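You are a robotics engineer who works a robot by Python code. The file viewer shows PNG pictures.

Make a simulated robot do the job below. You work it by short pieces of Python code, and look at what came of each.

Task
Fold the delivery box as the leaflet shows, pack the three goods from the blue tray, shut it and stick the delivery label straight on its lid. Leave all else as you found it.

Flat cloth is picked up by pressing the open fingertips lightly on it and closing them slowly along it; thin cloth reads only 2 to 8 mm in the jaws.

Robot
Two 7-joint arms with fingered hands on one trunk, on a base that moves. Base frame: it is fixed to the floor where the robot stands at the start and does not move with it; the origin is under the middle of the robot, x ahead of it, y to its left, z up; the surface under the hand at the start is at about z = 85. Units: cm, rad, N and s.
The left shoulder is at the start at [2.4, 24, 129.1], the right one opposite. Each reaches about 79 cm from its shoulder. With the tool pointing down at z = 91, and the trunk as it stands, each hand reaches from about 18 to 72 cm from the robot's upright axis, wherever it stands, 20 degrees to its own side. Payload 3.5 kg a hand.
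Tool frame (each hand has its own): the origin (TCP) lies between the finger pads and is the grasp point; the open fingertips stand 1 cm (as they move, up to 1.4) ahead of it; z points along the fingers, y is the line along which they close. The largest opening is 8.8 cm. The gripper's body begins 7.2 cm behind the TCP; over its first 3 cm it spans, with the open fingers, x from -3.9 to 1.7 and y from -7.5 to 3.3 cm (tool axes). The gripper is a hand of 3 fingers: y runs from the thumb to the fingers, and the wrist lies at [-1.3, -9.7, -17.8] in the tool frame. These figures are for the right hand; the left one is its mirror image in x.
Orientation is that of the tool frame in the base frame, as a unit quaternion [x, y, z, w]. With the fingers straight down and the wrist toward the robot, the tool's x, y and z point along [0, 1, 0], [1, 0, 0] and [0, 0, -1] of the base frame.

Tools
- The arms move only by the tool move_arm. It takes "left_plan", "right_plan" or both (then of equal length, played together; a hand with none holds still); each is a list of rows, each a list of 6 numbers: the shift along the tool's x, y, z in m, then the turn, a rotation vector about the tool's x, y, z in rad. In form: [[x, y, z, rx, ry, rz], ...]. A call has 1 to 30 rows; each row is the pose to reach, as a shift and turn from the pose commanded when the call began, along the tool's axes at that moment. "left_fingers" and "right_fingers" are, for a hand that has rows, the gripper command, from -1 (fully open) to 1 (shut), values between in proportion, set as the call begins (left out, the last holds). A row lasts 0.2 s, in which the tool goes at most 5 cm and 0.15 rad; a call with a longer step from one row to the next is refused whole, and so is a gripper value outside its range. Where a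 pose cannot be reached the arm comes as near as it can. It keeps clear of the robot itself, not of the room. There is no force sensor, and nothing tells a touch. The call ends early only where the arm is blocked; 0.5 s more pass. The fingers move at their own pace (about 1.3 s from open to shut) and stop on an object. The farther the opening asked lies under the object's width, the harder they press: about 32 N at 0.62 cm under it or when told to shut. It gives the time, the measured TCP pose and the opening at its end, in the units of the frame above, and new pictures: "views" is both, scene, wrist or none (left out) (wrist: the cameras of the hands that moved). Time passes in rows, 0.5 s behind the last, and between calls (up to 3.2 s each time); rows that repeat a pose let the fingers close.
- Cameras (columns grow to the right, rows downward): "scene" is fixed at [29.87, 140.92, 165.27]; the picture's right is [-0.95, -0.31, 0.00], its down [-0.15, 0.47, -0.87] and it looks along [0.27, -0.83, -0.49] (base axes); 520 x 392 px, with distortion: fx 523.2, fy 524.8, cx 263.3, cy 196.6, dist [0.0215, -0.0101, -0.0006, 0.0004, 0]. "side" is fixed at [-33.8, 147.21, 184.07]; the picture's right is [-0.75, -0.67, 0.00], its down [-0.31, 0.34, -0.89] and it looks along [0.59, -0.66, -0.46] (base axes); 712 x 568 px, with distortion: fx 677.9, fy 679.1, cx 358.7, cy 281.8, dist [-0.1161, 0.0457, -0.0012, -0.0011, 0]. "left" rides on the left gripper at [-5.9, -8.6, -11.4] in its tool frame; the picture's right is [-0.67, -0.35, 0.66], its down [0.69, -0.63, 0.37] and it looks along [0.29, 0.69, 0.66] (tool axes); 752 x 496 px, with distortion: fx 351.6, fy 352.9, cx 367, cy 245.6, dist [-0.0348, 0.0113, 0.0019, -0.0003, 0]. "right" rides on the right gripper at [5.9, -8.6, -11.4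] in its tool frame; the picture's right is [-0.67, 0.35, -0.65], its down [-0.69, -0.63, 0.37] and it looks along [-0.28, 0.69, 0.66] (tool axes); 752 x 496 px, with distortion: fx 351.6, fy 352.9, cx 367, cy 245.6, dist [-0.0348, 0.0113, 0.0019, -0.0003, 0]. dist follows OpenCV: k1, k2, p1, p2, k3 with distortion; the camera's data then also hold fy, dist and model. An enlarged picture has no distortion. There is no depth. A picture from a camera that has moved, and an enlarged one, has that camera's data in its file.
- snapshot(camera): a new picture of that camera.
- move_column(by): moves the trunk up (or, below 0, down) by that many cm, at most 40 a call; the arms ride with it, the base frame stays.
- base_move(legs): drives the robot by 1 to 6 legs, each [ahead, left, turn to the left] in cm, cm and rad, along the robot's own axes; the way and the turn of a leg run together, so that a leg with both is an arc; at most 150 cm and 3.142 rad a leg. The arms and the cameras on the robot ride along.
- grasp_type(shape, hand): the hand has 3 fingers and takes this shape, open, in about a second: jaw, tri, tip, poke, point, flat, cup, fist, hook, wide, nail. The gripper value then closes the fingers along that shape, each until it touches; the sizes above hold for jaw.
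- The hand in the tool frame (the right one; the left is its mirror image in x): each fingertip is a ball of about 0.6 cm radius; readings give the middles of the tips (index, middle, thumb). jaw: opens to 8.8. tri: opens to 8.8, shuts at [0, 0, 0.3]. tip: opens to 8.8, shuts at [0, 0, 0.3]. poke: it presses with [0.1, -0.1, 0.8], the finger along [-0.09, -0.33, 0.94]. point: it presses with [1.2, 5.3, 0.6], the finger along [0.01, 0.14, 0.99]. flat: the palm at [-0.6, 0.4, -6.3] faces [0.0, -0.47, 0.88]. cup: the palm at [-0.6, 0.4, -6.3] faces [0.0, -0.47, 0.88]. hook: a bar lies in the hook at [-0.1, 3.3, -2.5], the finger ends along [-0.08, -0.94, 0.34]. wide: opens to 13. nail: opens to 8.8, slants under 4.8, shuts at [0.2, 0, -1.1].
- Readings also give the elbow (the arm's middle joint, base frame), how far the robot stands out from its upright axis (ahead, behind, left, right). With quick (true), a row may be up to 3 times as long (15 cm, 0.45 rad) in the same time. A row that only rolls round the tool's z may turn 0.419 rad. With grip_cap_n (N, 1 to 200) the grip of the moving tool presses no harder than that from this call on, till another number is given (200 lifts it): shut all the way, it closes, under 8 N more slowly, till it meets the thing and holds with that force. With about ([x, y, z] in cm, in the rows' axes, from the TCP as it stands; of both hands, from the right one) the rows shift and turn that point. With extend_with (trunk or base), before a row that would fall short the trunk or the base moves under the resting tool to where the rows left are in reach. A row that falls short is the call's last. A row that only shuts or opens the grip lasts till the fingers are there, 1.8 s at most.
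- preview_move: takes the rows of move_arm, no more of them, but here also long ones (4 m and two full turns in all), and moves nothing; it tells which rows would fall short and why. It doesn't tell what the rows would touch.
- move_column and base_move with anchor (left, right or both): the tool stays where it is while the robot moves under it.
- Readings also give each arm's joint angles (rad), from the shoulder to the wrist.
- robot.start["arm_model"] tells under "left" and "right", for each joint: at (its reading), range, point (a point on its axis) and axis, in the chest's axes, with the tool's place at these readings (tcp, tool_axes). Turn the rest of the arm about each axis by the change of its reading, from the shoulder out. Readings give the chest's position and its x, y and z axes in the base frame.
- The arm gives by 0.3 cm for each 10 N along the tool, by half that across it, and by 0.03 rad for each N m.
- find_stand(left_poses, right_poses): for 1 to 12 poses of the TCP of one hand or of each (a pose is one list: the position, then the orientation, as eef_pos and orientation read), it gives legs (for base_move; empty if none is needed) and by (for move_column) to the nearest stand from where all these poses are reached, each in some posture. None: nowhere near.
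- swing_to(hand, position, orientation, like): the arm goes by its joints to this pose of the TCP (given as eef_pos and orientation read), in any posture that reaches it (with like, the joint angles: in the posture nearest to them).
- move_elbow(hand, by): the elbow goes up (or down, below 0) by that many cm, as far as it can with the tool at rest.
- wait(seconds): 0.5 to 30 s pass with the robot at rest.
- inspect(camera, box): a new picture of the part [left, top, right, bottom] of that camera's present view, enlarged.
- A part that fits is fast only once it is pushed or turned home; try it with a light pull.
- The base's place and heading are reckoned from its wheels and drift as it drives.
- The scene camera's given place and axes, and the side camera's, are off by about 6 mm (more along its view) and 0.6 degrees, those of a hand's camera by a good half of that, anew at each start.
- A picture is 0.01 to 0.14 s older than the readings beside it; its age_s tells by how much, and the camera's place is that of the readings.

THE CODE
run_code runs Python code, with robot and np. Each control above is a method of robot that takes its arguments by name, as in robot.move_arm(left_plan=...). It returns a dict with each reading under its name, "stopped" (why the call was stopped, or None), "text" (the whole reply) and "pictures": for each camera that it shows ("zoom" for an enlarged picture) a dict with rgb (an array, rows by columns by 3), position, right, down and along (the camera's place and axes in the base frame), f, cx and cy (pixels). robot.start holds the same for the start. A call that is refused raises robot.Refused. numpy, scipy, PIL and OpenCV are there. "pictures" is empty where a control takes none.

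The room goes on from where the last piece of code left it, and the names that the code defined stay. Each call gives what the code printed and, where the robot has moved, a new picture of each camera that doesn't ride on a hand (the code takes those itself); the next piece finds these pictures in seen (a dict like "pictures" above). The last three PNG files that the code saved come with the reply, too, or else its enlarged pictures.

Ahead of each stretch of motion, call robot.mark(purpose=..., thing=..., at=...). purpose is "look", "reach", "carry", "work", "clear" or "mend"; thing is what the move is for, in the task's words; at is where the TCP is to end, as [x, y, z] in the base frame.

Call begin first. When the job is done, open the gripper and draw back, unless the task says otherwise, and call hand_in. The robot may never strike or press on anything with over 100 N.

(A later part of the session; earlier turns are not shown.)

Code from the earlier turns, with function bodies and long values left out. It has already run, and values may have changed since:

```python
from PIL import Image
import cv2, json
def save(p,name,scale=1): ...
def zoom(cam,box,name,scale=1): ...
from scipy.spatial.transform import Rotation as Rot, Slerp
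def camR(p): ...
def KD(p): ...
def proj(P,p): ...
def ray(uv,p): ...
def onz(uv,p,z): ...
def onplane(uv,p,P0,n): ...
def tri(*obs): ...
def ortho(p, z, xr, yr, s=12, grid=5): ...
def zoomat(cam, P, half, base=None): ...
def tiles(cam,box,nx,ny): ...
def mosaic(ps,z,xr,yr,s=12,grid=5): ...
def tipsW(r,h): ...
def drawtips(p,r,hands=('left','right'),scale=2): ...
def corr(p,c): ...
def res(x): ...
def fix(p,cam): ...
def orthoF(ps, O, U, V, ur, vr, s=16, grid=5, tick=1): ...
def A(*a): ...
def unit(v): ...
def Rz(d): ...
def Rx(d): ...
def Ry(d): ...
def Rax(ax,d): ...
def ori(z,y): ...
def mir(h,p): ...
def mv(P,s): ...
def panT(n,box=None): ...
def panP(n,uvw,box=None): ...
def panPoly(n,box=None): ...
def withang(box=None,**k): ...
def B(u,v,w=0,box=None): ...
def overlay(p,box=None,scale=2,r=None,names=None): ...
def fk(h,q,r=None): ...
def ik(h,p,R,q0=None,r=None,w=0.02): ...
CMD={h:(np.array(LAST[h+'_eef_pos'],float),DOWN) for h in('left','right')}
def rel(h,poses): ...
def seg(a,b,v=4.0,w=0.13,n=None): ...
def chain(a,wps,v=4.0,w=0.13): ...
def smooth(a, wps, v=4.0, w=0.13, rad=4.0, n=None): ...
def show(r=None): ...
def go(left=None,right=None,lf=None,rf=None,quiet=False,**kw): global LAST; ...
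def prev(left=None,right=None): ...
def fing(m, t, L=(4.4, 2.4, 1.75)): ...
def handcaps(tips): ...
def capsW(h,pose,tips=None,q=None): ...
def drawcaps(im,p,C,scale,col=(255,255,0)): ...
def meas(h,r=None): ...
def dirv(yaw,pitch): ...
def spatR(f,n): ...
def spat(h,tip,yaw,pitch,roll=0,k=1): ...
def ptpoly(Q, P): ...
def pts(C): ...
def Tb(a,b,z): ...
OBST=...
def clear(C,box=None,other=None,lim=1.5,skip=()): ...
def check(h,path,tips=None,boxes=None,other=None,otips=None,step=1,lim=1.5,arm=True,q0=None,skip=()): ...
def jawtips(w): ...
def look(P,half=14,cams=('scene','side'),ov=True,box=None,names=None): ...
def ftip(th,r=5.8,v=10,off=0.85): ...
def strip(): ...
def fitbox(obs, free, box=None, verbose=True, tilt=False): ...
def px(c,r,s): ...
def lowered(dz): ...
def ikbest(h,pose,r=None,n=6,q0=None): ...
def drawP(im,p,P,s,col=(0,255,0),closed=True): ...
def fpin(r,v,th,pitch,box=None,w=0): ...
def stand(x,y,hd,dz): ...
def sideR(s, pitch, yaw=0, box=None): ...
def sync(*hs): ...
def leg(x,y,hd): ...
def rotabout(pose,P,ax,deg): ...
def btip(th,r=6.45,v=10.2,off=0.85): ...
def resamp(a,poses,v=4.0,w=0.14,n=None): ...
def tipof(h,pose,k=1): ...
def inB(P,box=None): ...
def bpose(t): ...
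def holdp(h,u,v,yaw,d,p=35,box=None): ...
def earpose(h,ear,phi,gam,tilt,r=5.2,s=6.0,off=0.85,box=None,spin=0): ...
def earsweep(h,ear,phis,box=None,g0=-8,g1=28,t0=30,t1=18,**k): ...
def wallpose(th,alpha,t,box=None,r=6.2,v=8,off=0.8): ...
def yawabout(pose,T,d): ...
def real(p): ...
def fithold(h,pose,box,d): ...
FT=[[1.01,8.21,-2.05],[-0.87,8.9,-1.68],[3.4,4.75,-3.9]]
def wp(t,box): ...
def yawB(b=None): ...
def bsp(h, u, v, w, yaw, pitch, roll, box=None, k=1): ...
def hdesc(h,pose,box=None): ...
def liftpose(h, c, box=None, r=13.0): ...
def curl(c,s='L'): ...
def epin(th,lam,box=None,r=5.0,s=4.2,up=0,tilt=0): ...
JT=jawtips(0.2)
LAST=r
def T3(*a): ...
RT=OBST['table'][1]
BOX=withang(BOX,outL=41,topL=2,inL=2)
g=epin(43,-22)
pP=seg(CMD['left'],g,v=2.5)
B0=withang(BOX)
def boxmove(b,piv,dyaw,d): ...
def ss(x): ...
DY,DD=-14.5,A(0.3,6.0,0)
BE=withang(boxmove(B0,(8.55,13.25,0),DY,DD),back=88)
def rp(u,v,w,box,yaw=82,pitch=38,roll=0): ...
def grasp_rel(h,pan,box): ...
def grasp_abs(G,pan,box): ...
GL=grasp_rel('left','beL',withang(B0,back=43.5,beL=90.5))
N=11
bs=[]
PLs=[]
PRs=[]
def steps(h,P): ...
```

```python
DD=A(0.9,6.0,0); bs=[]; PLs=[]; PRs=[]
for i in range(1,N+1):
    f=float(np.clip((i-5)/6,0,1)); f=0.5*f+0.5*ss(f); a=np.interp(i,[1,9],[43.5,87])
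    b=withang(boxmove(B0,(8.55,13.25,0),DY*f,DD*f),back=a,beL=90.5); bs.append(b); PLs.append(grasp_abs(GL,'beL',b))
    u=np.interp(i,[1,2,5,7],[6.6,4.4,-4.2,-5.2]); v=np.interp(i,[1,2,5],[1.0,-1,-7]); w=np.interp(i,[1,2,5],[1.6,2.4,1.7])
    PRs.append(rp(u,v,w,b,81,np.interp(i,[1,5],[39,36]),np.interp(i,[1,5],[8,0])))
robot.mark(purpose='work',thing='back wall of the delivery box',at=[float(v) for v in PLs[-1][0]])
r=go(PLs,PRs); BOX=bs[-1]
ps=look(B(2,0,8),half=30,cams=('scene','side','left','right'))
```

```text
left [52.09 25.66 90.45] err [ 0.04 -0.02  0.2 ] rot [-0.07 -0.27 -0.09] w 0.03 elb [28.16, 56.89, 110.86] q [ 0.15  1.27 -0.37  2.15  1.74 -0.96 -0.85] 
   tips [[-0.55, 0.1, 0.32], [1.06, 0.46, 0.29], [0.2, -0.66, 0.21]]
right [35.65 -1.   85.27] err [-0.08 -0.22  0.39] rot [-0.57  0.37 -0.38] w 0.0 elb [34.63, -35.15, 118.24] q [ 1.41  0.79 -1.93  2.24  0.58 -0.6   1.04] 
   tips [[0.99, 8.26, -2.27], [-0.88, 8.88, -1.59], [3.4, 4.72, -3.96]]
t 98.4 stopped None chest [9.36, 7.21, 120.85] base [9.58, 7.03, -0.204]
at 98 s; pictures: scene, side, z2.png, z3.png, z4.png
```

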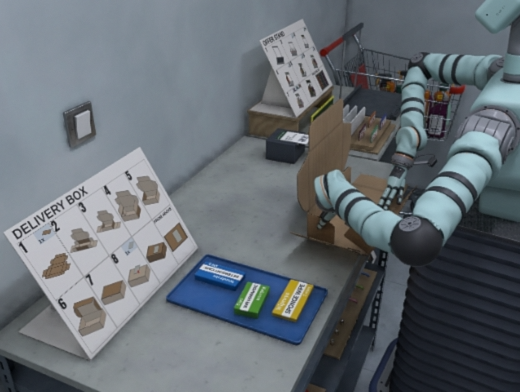

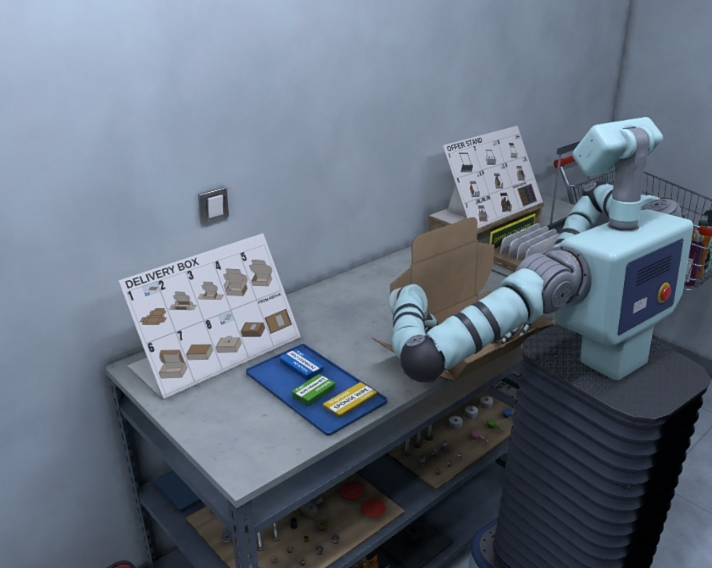

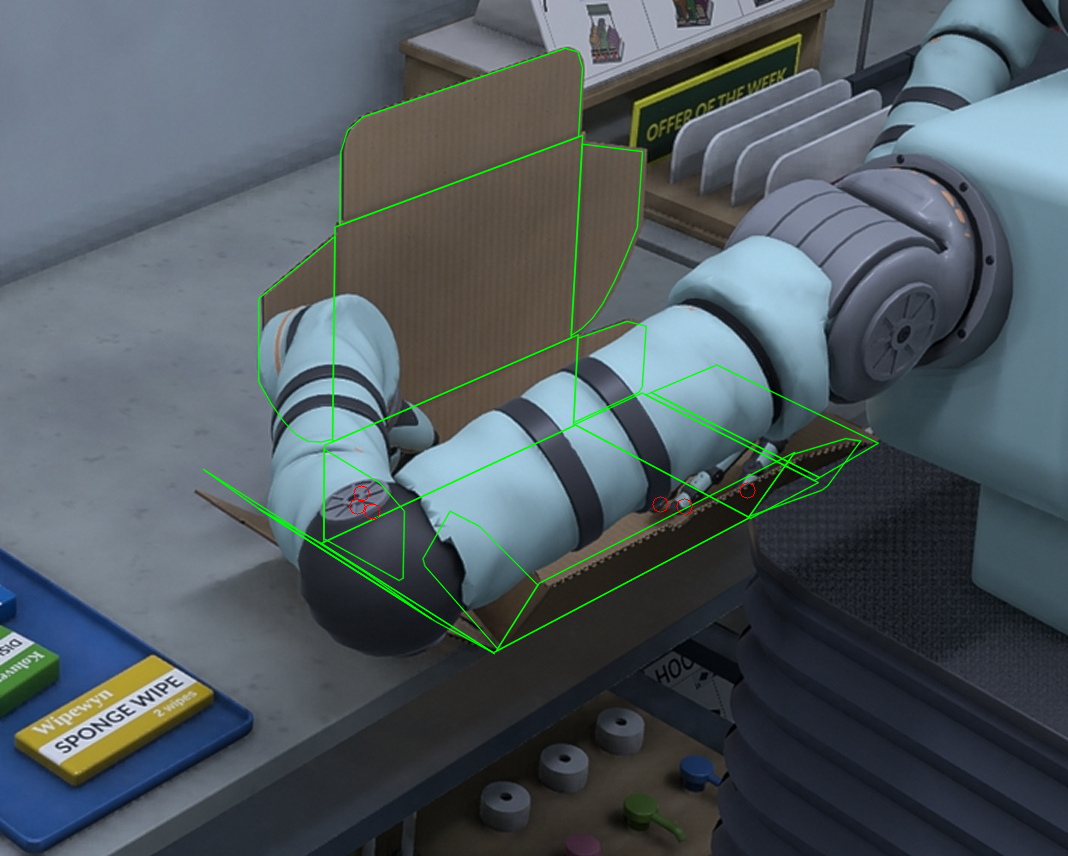

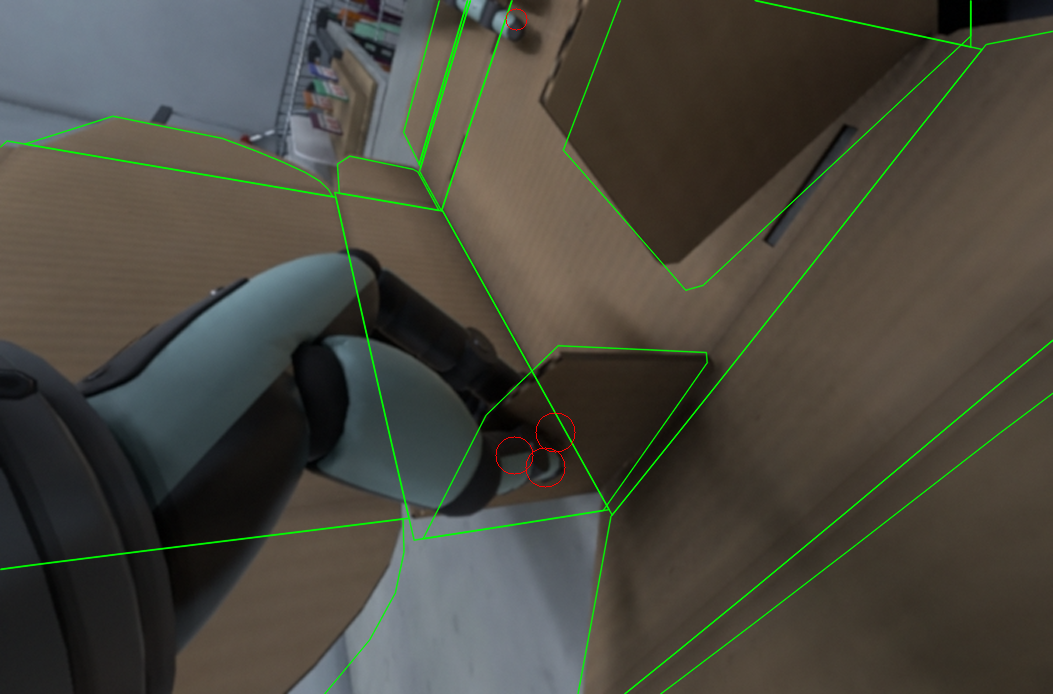

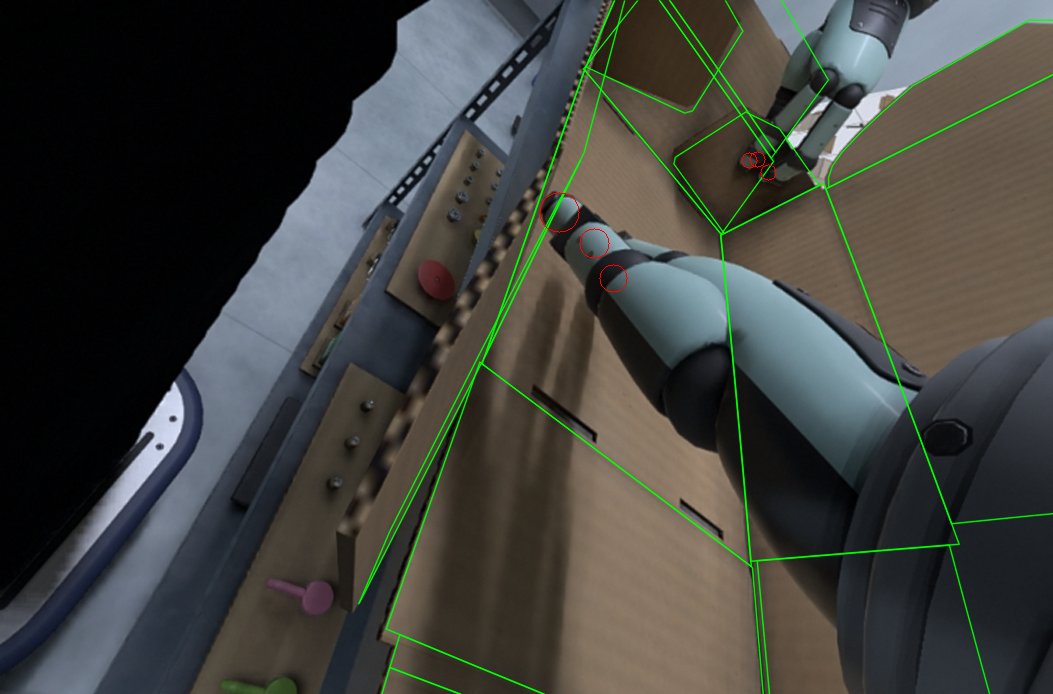

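```python
sc,sd,lc,rc=ps['scene'],ps['side'],ps['left'],ps['right']
obs=[('floor',(-4.54,-12.9),px(564,413,1.4),rc),('floor',(4.54,-12.9),px(701,518,1.4),rc),('floor',(-4.54,12.9),px(810,185,1.4),lc),('flR',(30,-19.4),px(647,150,1.5),sd),('flL',(30,19.4),px(259,297,1.5),sd),('front',(-16.4,13.25),px(544,589,1.5),sd),('floor',(-8.55,13.4),px(497,648,1.5),sd),('inL',(7.93,29.8),px(196,492,1.5),sd),('feR',(-14.6,-21.3),px(345,531,1.4),rc),('outR',(-8.65,-21.45),px(380,637,1.4),rc),('beL',(9.2,21.3),px(711,353,1.4),lc),('feL',(-14.6,21.3),px(541,100,1.4),lc),('feL',(-9.2,21.3),px(664,264,1.4),lc)]
BOX=fitbox(obs,['x','y','yaw','back','front','outL','feL','beL'],BOX)
print([panT('beL')[1].inv().apply(T-panT('beL')[0]).round(2) for T in tipsW(LAST,'left')])
ph=np.arange(-14,174,4.)
bU=withang(BOX,back=91)
E=earsweep('right','beR',ph,box=bU,g0=-6,g1=26,t0=20,t1=18)
print(hdesc('right',E[0]),hdesc('right',E[-1]))
check('right',E,FT,[withang(bU,beR=min(p,168)) for p in ph],other=[meas('left')],step=4,q0=np.array(LAST['right_joint angles']),lim=2.5)
```

```text
p [45.4  13.04 85.05] ypr [-9.61  0.    0.  ] {'front': np.float64(63.1), 'back': np.float64(86.7), 'beL': np.float64(87.1), 'lid': np.float64(0.4), 'beR': 0, 'tuck': 0, 'feL': np.float64(92.1), 'feR': np.float64(-6.2), 'outL': np.float64(34.6), 'topL': 2, 'inL': 2} 
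res [-0.06  0.1   0.02  0.21  0.44  0.31 -0.09  0.03  0.14 -0.04  0.13 -0.13  0.02  0.18 -0.19 -0.1  -0.02  0.05 -0.15  0.03 -0.05  0.04  0.1   0.02 -0.01 -0.06]
[array([13.18, 17.98,  0.03]), array([13.89, 16.52,  0.31]), array([13.6 , 17.4 , -0.76])]
(array([ 10.7, -18.9,   5.2]), 96, 20, -89) (array([ 6.6, -7.5,  5.2]), 65, 18, -99)
0 [ 59.  -13.7  91.4] beR:-0.7(index3) table:2.3(thumb2)
4 [ 57.3 -13.9  91.4] beR:-0.1(index3) table:2.2(thumb2)
8 [ 55.4 -13.8  91.5] beR:0.0(middle3) inR:2.0(thumb2) table:2.2(thumb2)
12 [ 53.6 -13.3  91.5] beR:0.0(middle3) inR:1.9(thumb2) table:2.1(thumb2)
16 [ 52.1 -12.3  91.6] beR:0.0(middle3) topR:2.3(thumb2) inR:1.9(thumb2) table:2.1(thumb2)
20 [ 50.9 -11.1  91.6] beR:0.1(middle3) outR:2.0(thumb2) topR:1.9(thumb2) inR:1.9(thumb2) table:2.1(thumb2)
24 [50.2 -9.6 91.7] beR:0.1(middle3) outR:1.9(thumb2) topR:2.0(thumb2) inR:2.2(thumb2) table:2.1(thumb2)
28 [49.9 -8.1 91.7] beR:0.1(middle3) outR:1.8(thumb2) table:2.0(thumb2)
32 [50.  -6.7 91.8] beR:0.1(middle3) outR:1.8(thumb2) table:2.0(thumb2)
36 [50.5 -5.5 91.9] beR:0.2(middle3) outR:1.8(thumb2) table:2.0(thumb2)
40 [51.3 -4.6 92. ] floor:2.0(thumb2) beR:0.2(middle3) outR:1.9(thumb2) table:2.1(thumb2)
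44 [52.3 -4.  92.2] floor:1.9(thumb2) back:2.1(middle3) beR:0.2(middle3) outR:1.9(thumb2) table:2.1(thumb2)
46 [52.9 -3.9 92.2] floor:1.9(thumb2) back:1.3(middle3) beR:0.0(middle3) outR:1.9(thumb2) table:2.1(thumb2)
q [ 0.53  0.75 -1.06  2.05 -0.07 -0.47 -0.71]
at 98 s; pictures: none, as the robot has not moved
```

```python
def zcam(c,P,half,name,box=None,ov=True,names=None,s=1.4):
    p0=fix(robot.snapshot(camera=c)['pictures'][c],c); uv=proj(P,p0)[0]; d=(P-p0['position'])@p0['along']; hw=max(half*p0['f']/d,752/12)
    hh=hw*496/752; cx=np.clip(uv[0],hw,752-hw); cy=np.clip(uv[1],hh,496-hh)
    p=fix(robot.inspect(camera=c,box=[int(cx-hw),int(cy-hh),int(cx+hw),int(cy+hh)])['pictures']['zoom'],c)
    im=overlay(p,box,s,LAST,names) if ov else cv2.resize(p['rgb'],None,fx=s,fy=s,interpolation=cv2.INTER_CUBIC)
    Image.fromarray(im).save(name); return p
pl=zcam('left',B(2,13,1),7,'z1.png',ov=False); pr=zcam('right',B(2,13,2),10,'z2.png',names=['floor','beL','outL'])
```

```text
at 98 s; pictures: z1.png, z2.png
```

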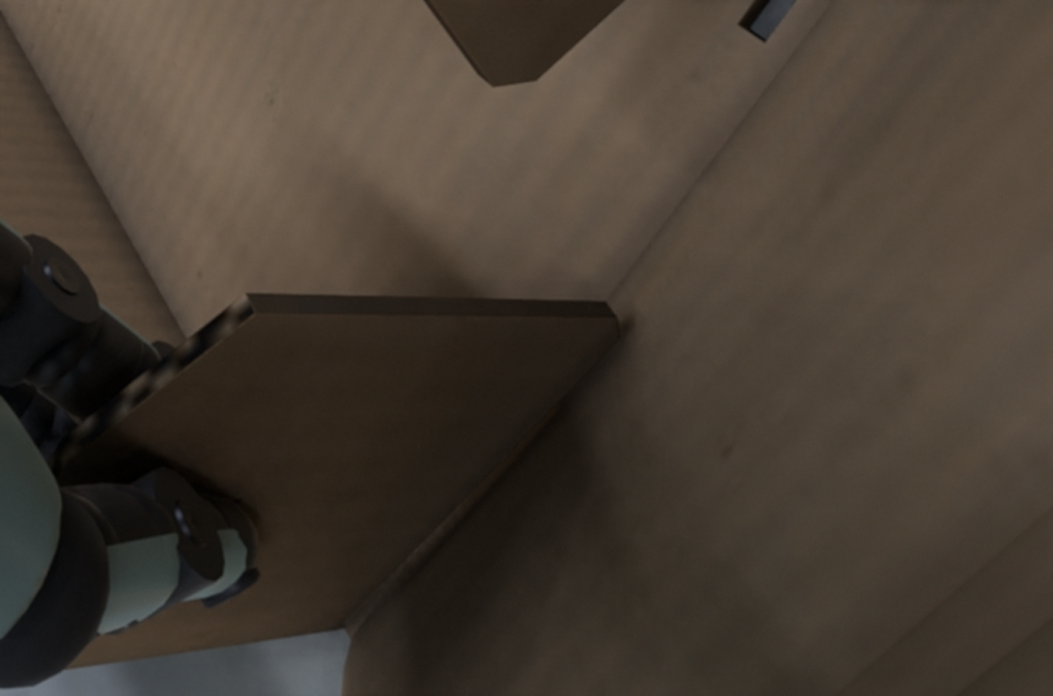

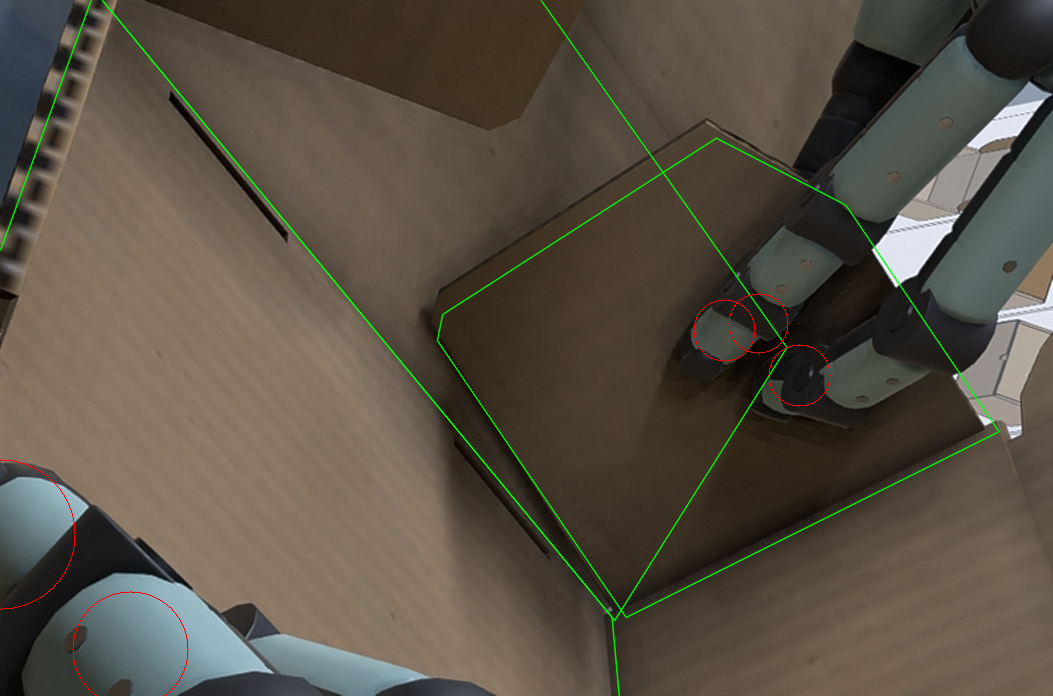

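```python
for nm,a,b_ in (('tip',(610,310),(441,291)),('top',(250,304),(708,121)),('corner',(345,630),(611,610)),('feL tip',(492,86),(521,118)),('feL tip2',(538,80),(489,130))):
    X,e=T3((*a,1.4,pl),(*b_,1.4,pr)); print(nm,inB(X).round(2),np.round(e,2))
print(inB(tipsW(LAST,'left')))
```

```text
tip [ 0.39 13.97  1.33] [0.13 0.13]
top [ 0.75 14.01  6.58] [0.11 0.11]
corner [ 8.18 13.07  0.27] [0.08 0.08]
feL tip [-1.72 13.16  4.37] [0.1 0.1]
feL tip2 [-1.91 13.18  3.84] [0.1 0.1]
[[ 4.1  13.46  4.9 ]
 [ 5.59 13.1   5.53]
 [ 4.75 14.22  5.28]]
at 98 s; pictures: none, as the robot has not moved
```

```python
BOX=withang(BOX,beL=83.5)
GL=grasp_rel('left','beL',BOX)
bU=withang(BOX,back=91.3,beL=93,outL=38)
hold0=grasp_abs(GL,'beL',bU)
def lhold(d): return hold0[0]+A(0,0,-d),hold0[1]
PLs=seg(CMD['left'],hold0,n=2)+[lhold(0.5),lhold(1.0)]
ph=np.arange(-20,178,4.)
E=earsweep('right','beR',ph,box=bU,g0=-8,g1=26,t0=21,t1=18)
W=[rp(-3,-9,3.5,BOX,81,36,-5),rp(1,-18,7,BOX,86,30,-40),rp(6,-23.8,7,BOX,92,25,-70),rp(10.5,-24,6,BOX,96,23,-86),rp(11.6,-21,5.4,BOX,98,21,-89),earpose('right','beR',-26,-9,21,box=bU)]
pR=[CMD['right']]+smooth(CMD['right'],W,v=4,w=0.14,rad=2); print(len(pR),steps('right',pR),steps('left',PLs))
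check('right',pR,FT,bU,other=[hold0],otips=JT,q0=np.array(LAST['right_joint angles']),lim=2.5,skip=('table',))
r=prev(PLs,pR)
```

```text
16 (np.float64(3.746071600213594), np.float64(0.1378047311088612)) (np.float64(0.5), np.float64(0.09260264631553167))
0 [35.7 -0.8 84.9] floor:1.1(middle3) front:-0.2(thumb2) feR:0.9(thumb2)
1 [37.8 -3.5 86.5] front:2.1(thumb2) feR:2.2(thumb2)
2 [39.2 -5.3 87.3] 
3 [40.6 -7.4 88. ] 
4 [41.9 -9.2 88.6] 
5 [ 43.4 -11.2  89.3] 
6 [ 44.9 -13.2  90. ] 
7 [ 46.3 -14.4  90.4] 
8 [ 48.  -15.7  90.8] 
9 [ 49.6 -16.8  91.2] 
10 [ 51.3 -18.1  91.6] 
11 [ 53.2 -18.8  91.8] beR:2.5(middle3)
12 [ 55.3 -18.8  92. ] beR:1.9(middle3) items:2.1(body)
13 [ 57.6 -18.5  92.1] beR:2.2(middle3) items:1.0(body)
14 [ 59.3 -16.5  91.8] beR:2.1(middle3) standbase:2.4(body) items:1.3(body)
15 [ 60.5 -13.   91.5] beR:2.1(index2)
q [ 1.11  0.93 -1.47  1.38 -0.34  0.8  -0.63]
every row is in reach
left fingertips at the last pose, as now bent (base frame): [[51.2, 24.9, 88.6], [52.7, 24.6, 89.3], [51.8, 25.8, 89.0]]
right fingertips at the last pose, as now bent (base frame): [[53.7, -8.5, 89.0], [53.9, -7.0, 90.5], [54.3, -12.9, 88.2]]
at 98 s; pictures: scene, side
```

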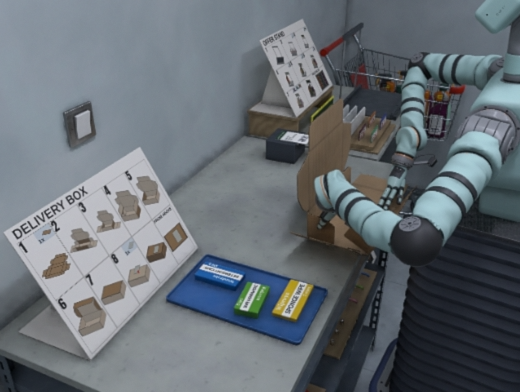

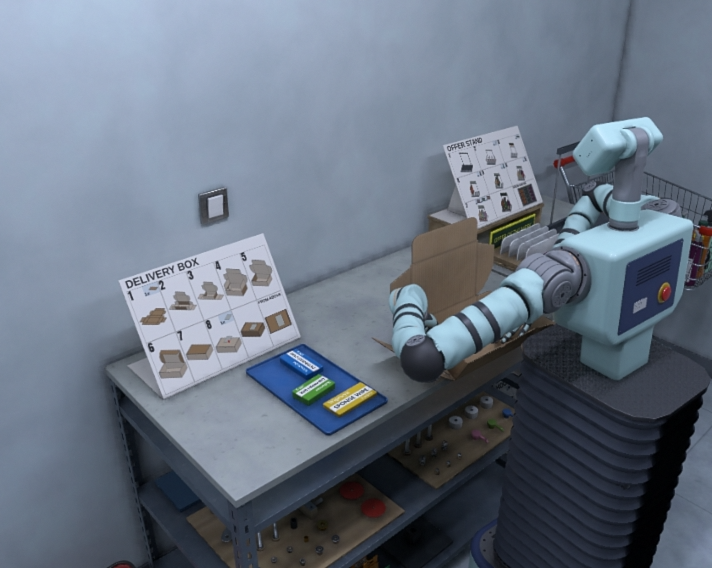

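```python
E=earsweep('right','beR',ph,box=bU,g0=-8,g1=26,t0=30,t1=18)
W=[rp(-3,-9,3.5,BOX,81,36,-5),rp(1,-18,7,BOX,86,35,-40),rp(6,-23.2,7,BOX,90,34,-70),rp(10.2,-23.4,6,BOX,94,33,-86),rp(11.4,-21,5.4,BOX,97,31,-89),earpose('right','beR',-24,-8,30,box=bU)]
pR=[CMD['right']]+smooth(CMD['right'],W,v=4,w=0.14,rad=2); print(len(pR),steps('right',pR),steps('left',PLs))
q=check('right',pR,FT,bU,other=[hold0],otips=JT,q0=np.array(LAST['right_joint angles']),lim=4,skip=('table','floor','outR','topR','inR','front','feR'))
check('right',E,FT,[withang(bU,beR=min(p,168)) for p in ph],other=[hold0],otips=JT,step=5,q0=q,lim=2.5,skip=('table',))
r=prev(PLs,pR+resamp(pR[-1],E,v=2.5))
```

```text
15 (np.float64(3.756947262000514), np.float64(0.13727729903134053)) (np.float64(0.5), np.float64(0.09260264631553167))
0 [35.7 -0.8 84.9] 
1 [37.8 -3.5 86.5] 
2 [39.3 -5.6 87.5] 
3 [40.8 -7.7 88.4] 
4 [42.3 -9.8 89.2] 
5 [ 43.7 -11.8  90.1] 
6 [ 45.2 -13.7  90.9] 
7 [ 47.  -14.9  91.4] 
8 [ 48.7 -16.1  91.9] 
9 [ 50.5 -17.3  92.4] beR:3.3(middle3)
10 [ 52.3 -18.2  92.8] beR:2.4(middle3)
11 [ 54.4 -18.3  93. ] beR:1.5(middle3) items:3.5(body)
12 [ 56.7 -18.1  93.1] beR:1.5(middle3) items:3.3(body)
13 [ 58.9 -16.2  92.9] beR:1.8(middle3)
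14 [ 60.2 -13.   92.3] beR:1.8(index2)
q [ 1.29  0.99 -1.65  1.52 -0.31  0.6  -0.48]
0 [ 59.8 -13.2  92.3] beR:-0.7(index3)
5 [ 57.7 -13.5  92.3] beR:-0.0(index3)
10 [ 55.3 -13.4  92.3] beR:0.0(middle3)
15 [ 53.2 -12.6  92.3] beR:0.0(middle3)
20 [ 51.5 -11.3  92.2] beR:0.1(middle3)
25 [50.4 -9.5 92.2] beR:0.1(middle3) outR:2.4(thumb2) topR:2.4(thumb2)
30 [50.1 -7.7 92.2] beR:0.1(middle3) outR:2.3(thumb2)
35 [50.2 -6.1 92.2] beR:0.1(middle3) outR:2.1(thumb2)
40 [51.  -4.8 92.3] floor:2.4(thumb2) beR:0.2(middle3) outR:2.0(thumb2)
45 [52.2 -4.  92.3] floor:2.0(thumb2) back:2.2(middle3) beR:0.2(middle3) outR:2.0(thumb2)
49 [53.4 -3.9 92.3] floor:1.9(thumb2) back:0.7(middle3) lid:2.1(middle2) beR:-0.6(middle3) outR:2.0(thumb2)
q [ 0.64  0.79 -1.18  2.04 -0.26 -0.52 -0.42]
every row is in reach
left fingertips at the last pose, as now bent (base frame): [[51.2, 24.9, 88.6], [52.7, 24.6, 89.3], [51.8, 25.8, 89.0]]
right fingertips at the last pose, as now bent (base frame): [[50.6, 3.4, 88.8], [51.3, 4.6, 90.3], [49.0, -0.8, 87.8]]
at 98 s; pictures: scene, side
```

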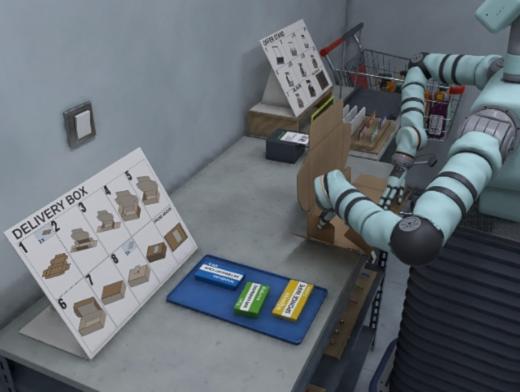

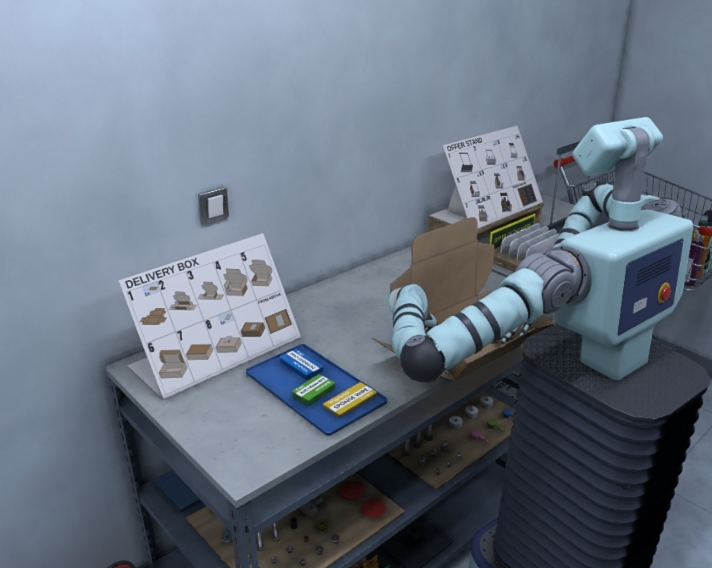

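```python
robot.mark(purpose='reach',thing='back-right ear of the delivery box',at=[float(v) for v in pR[-1][0]])
r=go(PLs,pR); BOX=bU
ps=look(B(2,0,8),half=30,cams=('scene','left','right'))
pl=zcam('left',B(2,13,1),7,'z4.png',ov=False)
print(inB(tipsW(LAST,'left')))
```

```text
left [51.56 24.98 89.96] err [-0.   -0.03  0.86] rot [-0.03 -0.81  0.26] w 0.03 elb [26.34, 56.6, 109.14] q [ 0.04  1.21 -0.34  2.25  1.34 -0.87 -0.56] 
   tips [[-0.49, 0.09, 0.34], [1.1, 0.45, 0.21], [0.26, -0.65, 0.23]]
right [ 59.91 -13.25  92.87] err [-0.27 -0.21  0.53] rot [-0.    0.04 -0.11] w 0.0 elb [29.36, -40.24, 118.5] q [ 1.29  1.   -1.65  1.55 -0.33  0.59 -0.44] 
   tips [[0.99, 8.26, -2.27], [-0.88, 8.88, -1.59], [3.47, 4.69, -3.96]]
t 101.9 stopped None chest [9.2, 7.1, 120.9] base [9.58, 7.03, -0.204]
[[ 3.82 12.66  4.38]
 [ 5.22 12.55  5.23]
 [ 4.3  13.5   4.82]]
at 102 s; pictures: scene, side, z2.png, z3.png, z4.png
```

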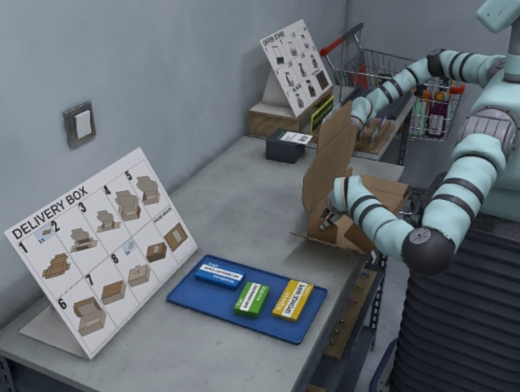

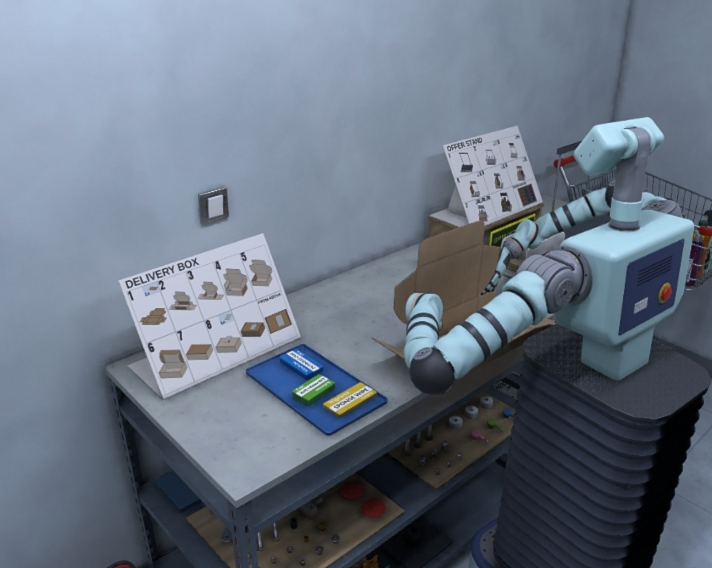

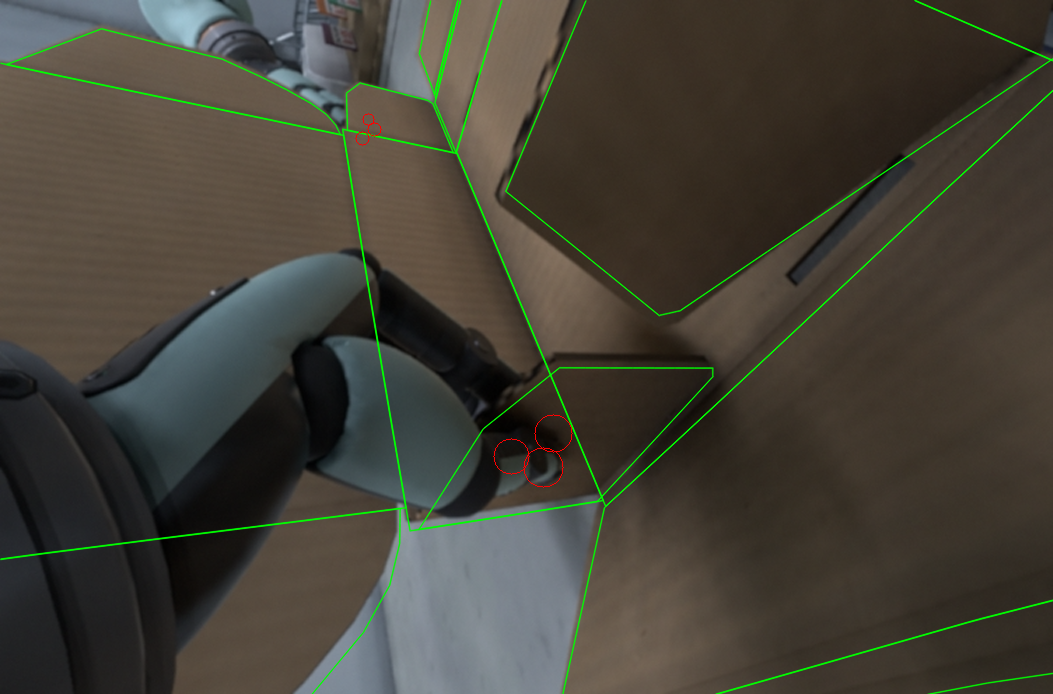

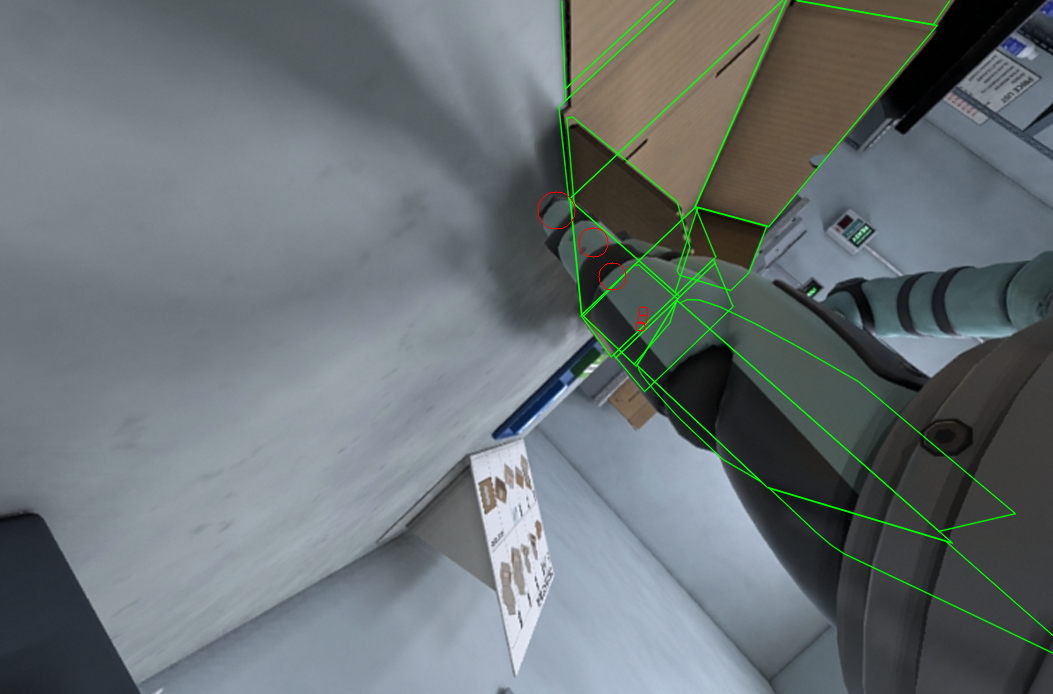

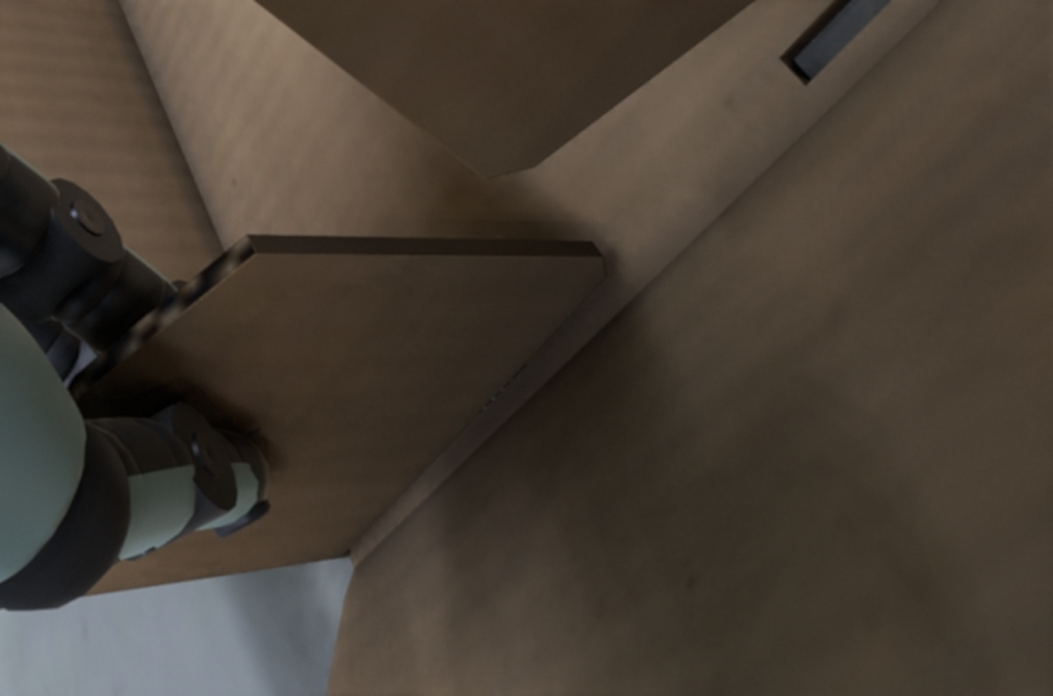

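```python
relax=grasp_abs(GL,'beL',withang(bU,back=89.0))
def lmix(f):  # 1 = pressed, 0 = eased
    a=lhold(1.0); return relax[0]+(a[0]-relax[0])*f, relax[1]*Rot.from_rotvec((relax[1].inv()*a[1]).as_rotvec()*f)
phs=np.linspace(-24,170,15)[1:]
PRs=earsweep('right','beR',phs,box=bU,g0=-8,g1=26,t0=30,t1=18)
PLs=[lmix(np.interp(p,[55,80,108,132],[1,0,0,1])) for p in phs]
print(steps('left',PLs),steps('right',PRs))
robot.mark(purpose='work',thing='back-right ear of the delivery box',at=[float(v) for v in PRs[-1][0]])
r=go(PLs,PRs)
ps=look(B(2,0,8),half=24,cams=('scene','left','right'),box=withang(BOX,beR=167))
print(inB(tipsW(LAST,'right')))
```

```text
(np.float64(0.6890897968449148), np.float64(0.02317755691190062)) (np.float64(1.6577029059804085), np.float64(0.05475961813668016))
left [51.56 25.02 89.93] err [-0.    0.01  0.83] rot [-0.09 -0.58  0.48] w 0.03 elb [25.86, 56.4, 109.43] q [ 0.04  1.21 -0.34  2.25  1.34 -0.86 -0.55] 
   tips [[-0.49, 0.09, 0.34], [1.1, 0.45, 0.21], [0.26, -0.65, 0.23]]
right [52.84 -4.13 92.45] err [-0.06 -0.26  0.16] rot [-0.45  0.27 -0.06] w 0.0 elb [22.24, -38.26, 103.49] q [ 0.67  0.81 -1.21  2.06 -0.24 -0.53 -0.4 ] 
   tips [[0.99, 8.26, -2.27], [-0.86, 8.95, -1.79], [3.47, 4.69, -3.96]]
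t 105.9 stopped None chest [9.17, 7.15, 120.9] base [9.58, 7.03, -0.204]
[[  6.06  -9.05   3.77]
 [  6.33  -7.67   5.23]
 [  5.31 -13.55   2.8 ]]
at 106 s; pictures: scene, side, z1.png, z2.png, z3.png
```

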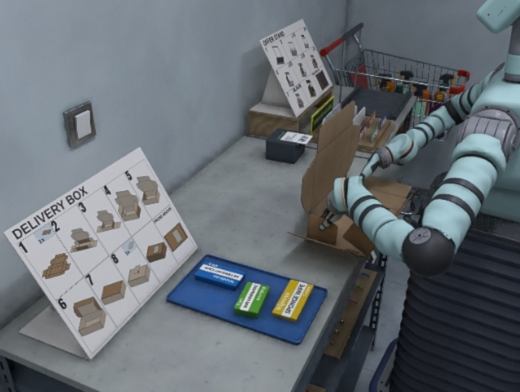

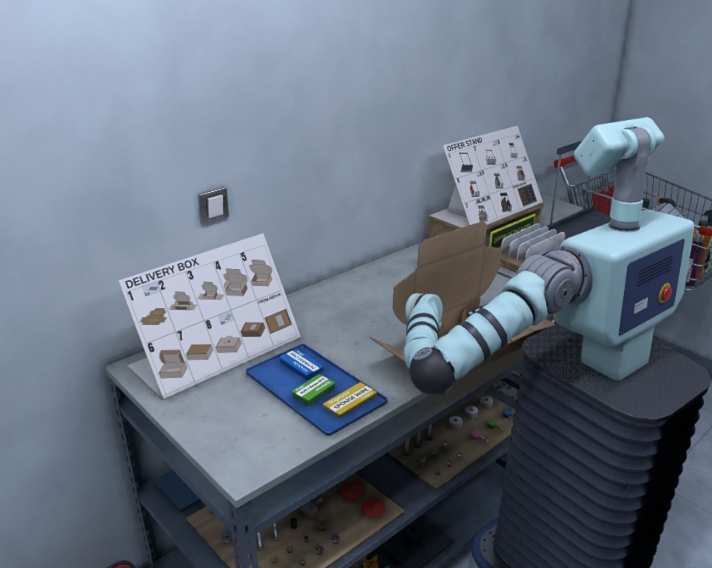

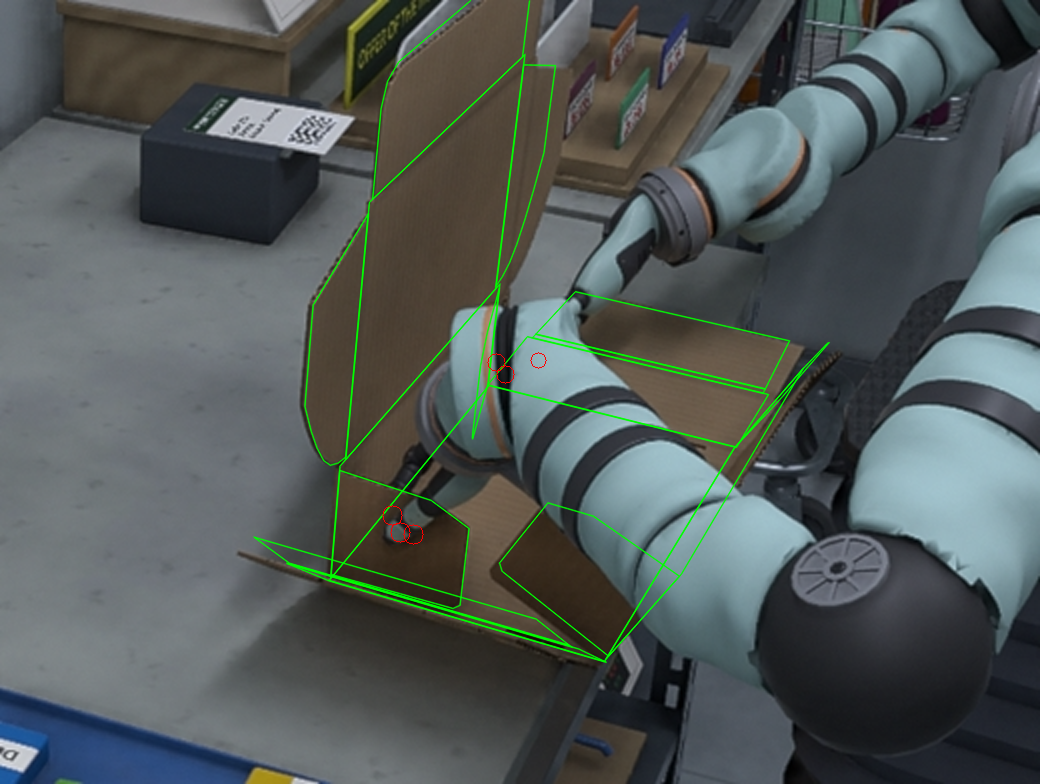

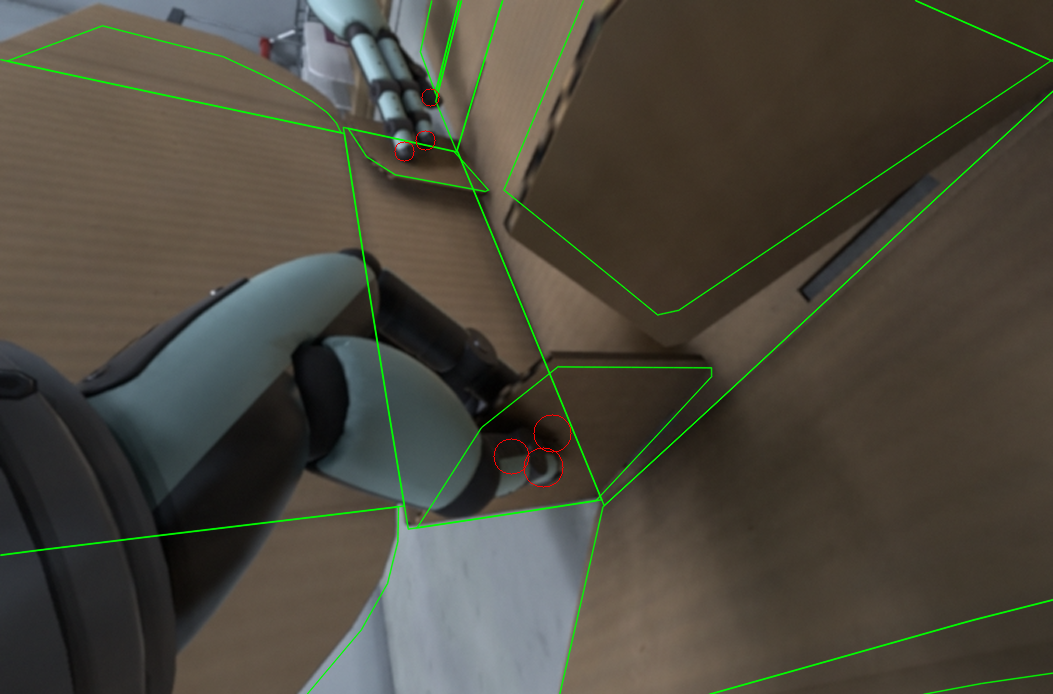

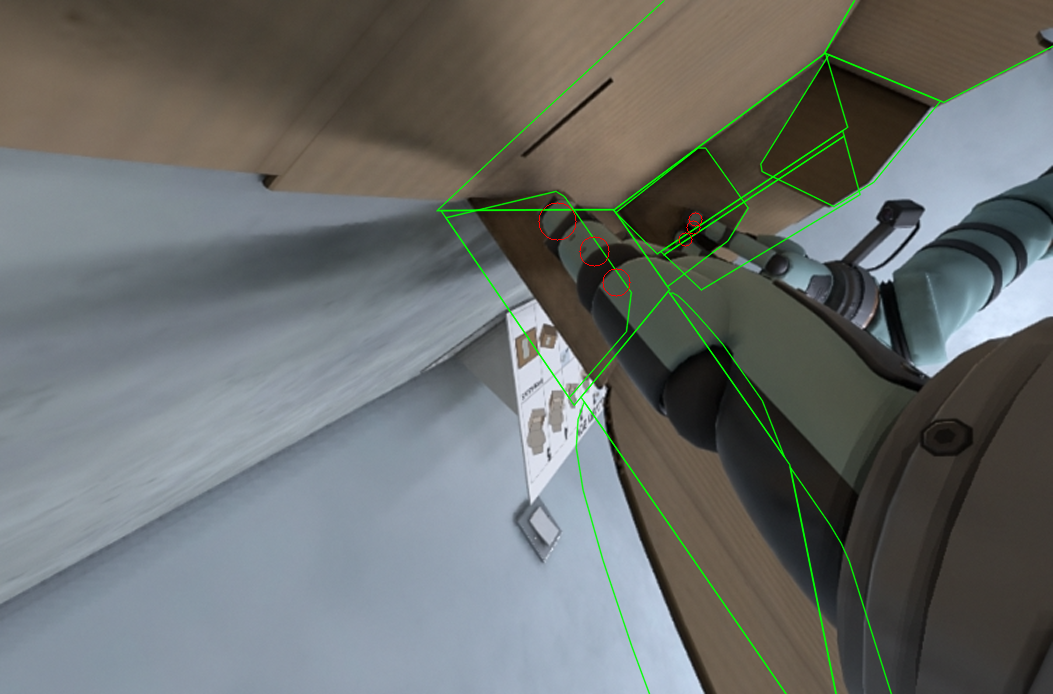

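```python
sc,lc,rc=ps['scene'],ps['left'],ps['right']
obs=[('floor',(4.54,-12.9),px(567,118,1.4),rc),('floor',(-4.54,12.9),px(869,238,1.4),lc),('flR',(30,-19.4),px(569,68,2),sc),('flL',(30,19.4),px(309,301,2),sc),('flR',(30,-19.4),px(99,4,1.4),lc),('outR',(8.65,-21.45),px(268,185,1.4),rc),('floor',(8.55,-13.3),px(470,201,1.4),rc),('inR',(-7.93,-29.8),px(806,347,2),sc),('inL',(7.93,29.8),px(237,554,2),sc),('floor',(-8.55,13.4),px(600,662,2),sc),('feL',(-14.6,21.3),px(507,226,1.4),lc),('feL',(-9.2,21.3),px(668,347,1.4),lc),('beL',(9.2,21.3),px(708,357,1.4),lc),('beL',(14.6,21.3),px(553,357,1.4),lc),('front',(-16.4,13.25),px(932,107,1.4),rc),('feR',(-14.6,-21.3),px(838,352,2),sc)]
BOX=fitbox(obs,['x','y','yaw','back','front','outL','feL','beL'],BOX)
T=tipsW(LAST,'right')
for a in (165,170,175,180):
    bb=withang(BOX,beR=a); p,R_=panT('beR',bb); print(a,R_.inv().apply(T-p).round(2).tolist())
pl=zcam('left',B(7,-9,4),8,'z1.png',ov=False)
```

```text
p [45.08 13.57 85.05] ypr [-11.53   0.     0.  ] {'front': np.float64(64.5), 'back': np.float64(91.5), 'beL': np.float64(98.6), 'lid': np.float64(0.4), 'beR': 0, 'tuck': 0, 'feL': np.float64(91.4), 'feR': np.float64(-6.2), 'outL': np.float64(34.4), 'topL': 2, 'inL': 2} 
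res [-0.3  -0.15  0.17  0.34  0.09  0.08 -0.04  0.23 -0.1   0.1  -0.35 -0.1  -0.35 -0.22 -0.    0.16  0.07  0.02 -0.03  0.27  0.15  0.11  0.09 -0.18 -0.12  0.09
 -0.01  0.01  0.19  0.07  0.16 -0.13]
165 [[12.37, -17.5, -0.6], [13.82, -18.78, 0.02], [11.41, -13.3, -2.37]]
170 [[12.37, -17.44, -0.97], [13.82, -18.76, -0.47], [11.41, -13.09, -2.37]]
175 [[12.37, -17.34, -1.33], [13.82, -18.7, -0.95], [11.41, -12.89, -2.34]]
180 [[12.37, -17.2, -1.68], [13.82, -18.6, -1.42], [11.41, -12.68, -2.3]]
at 106 s; pictures: z1.png
```

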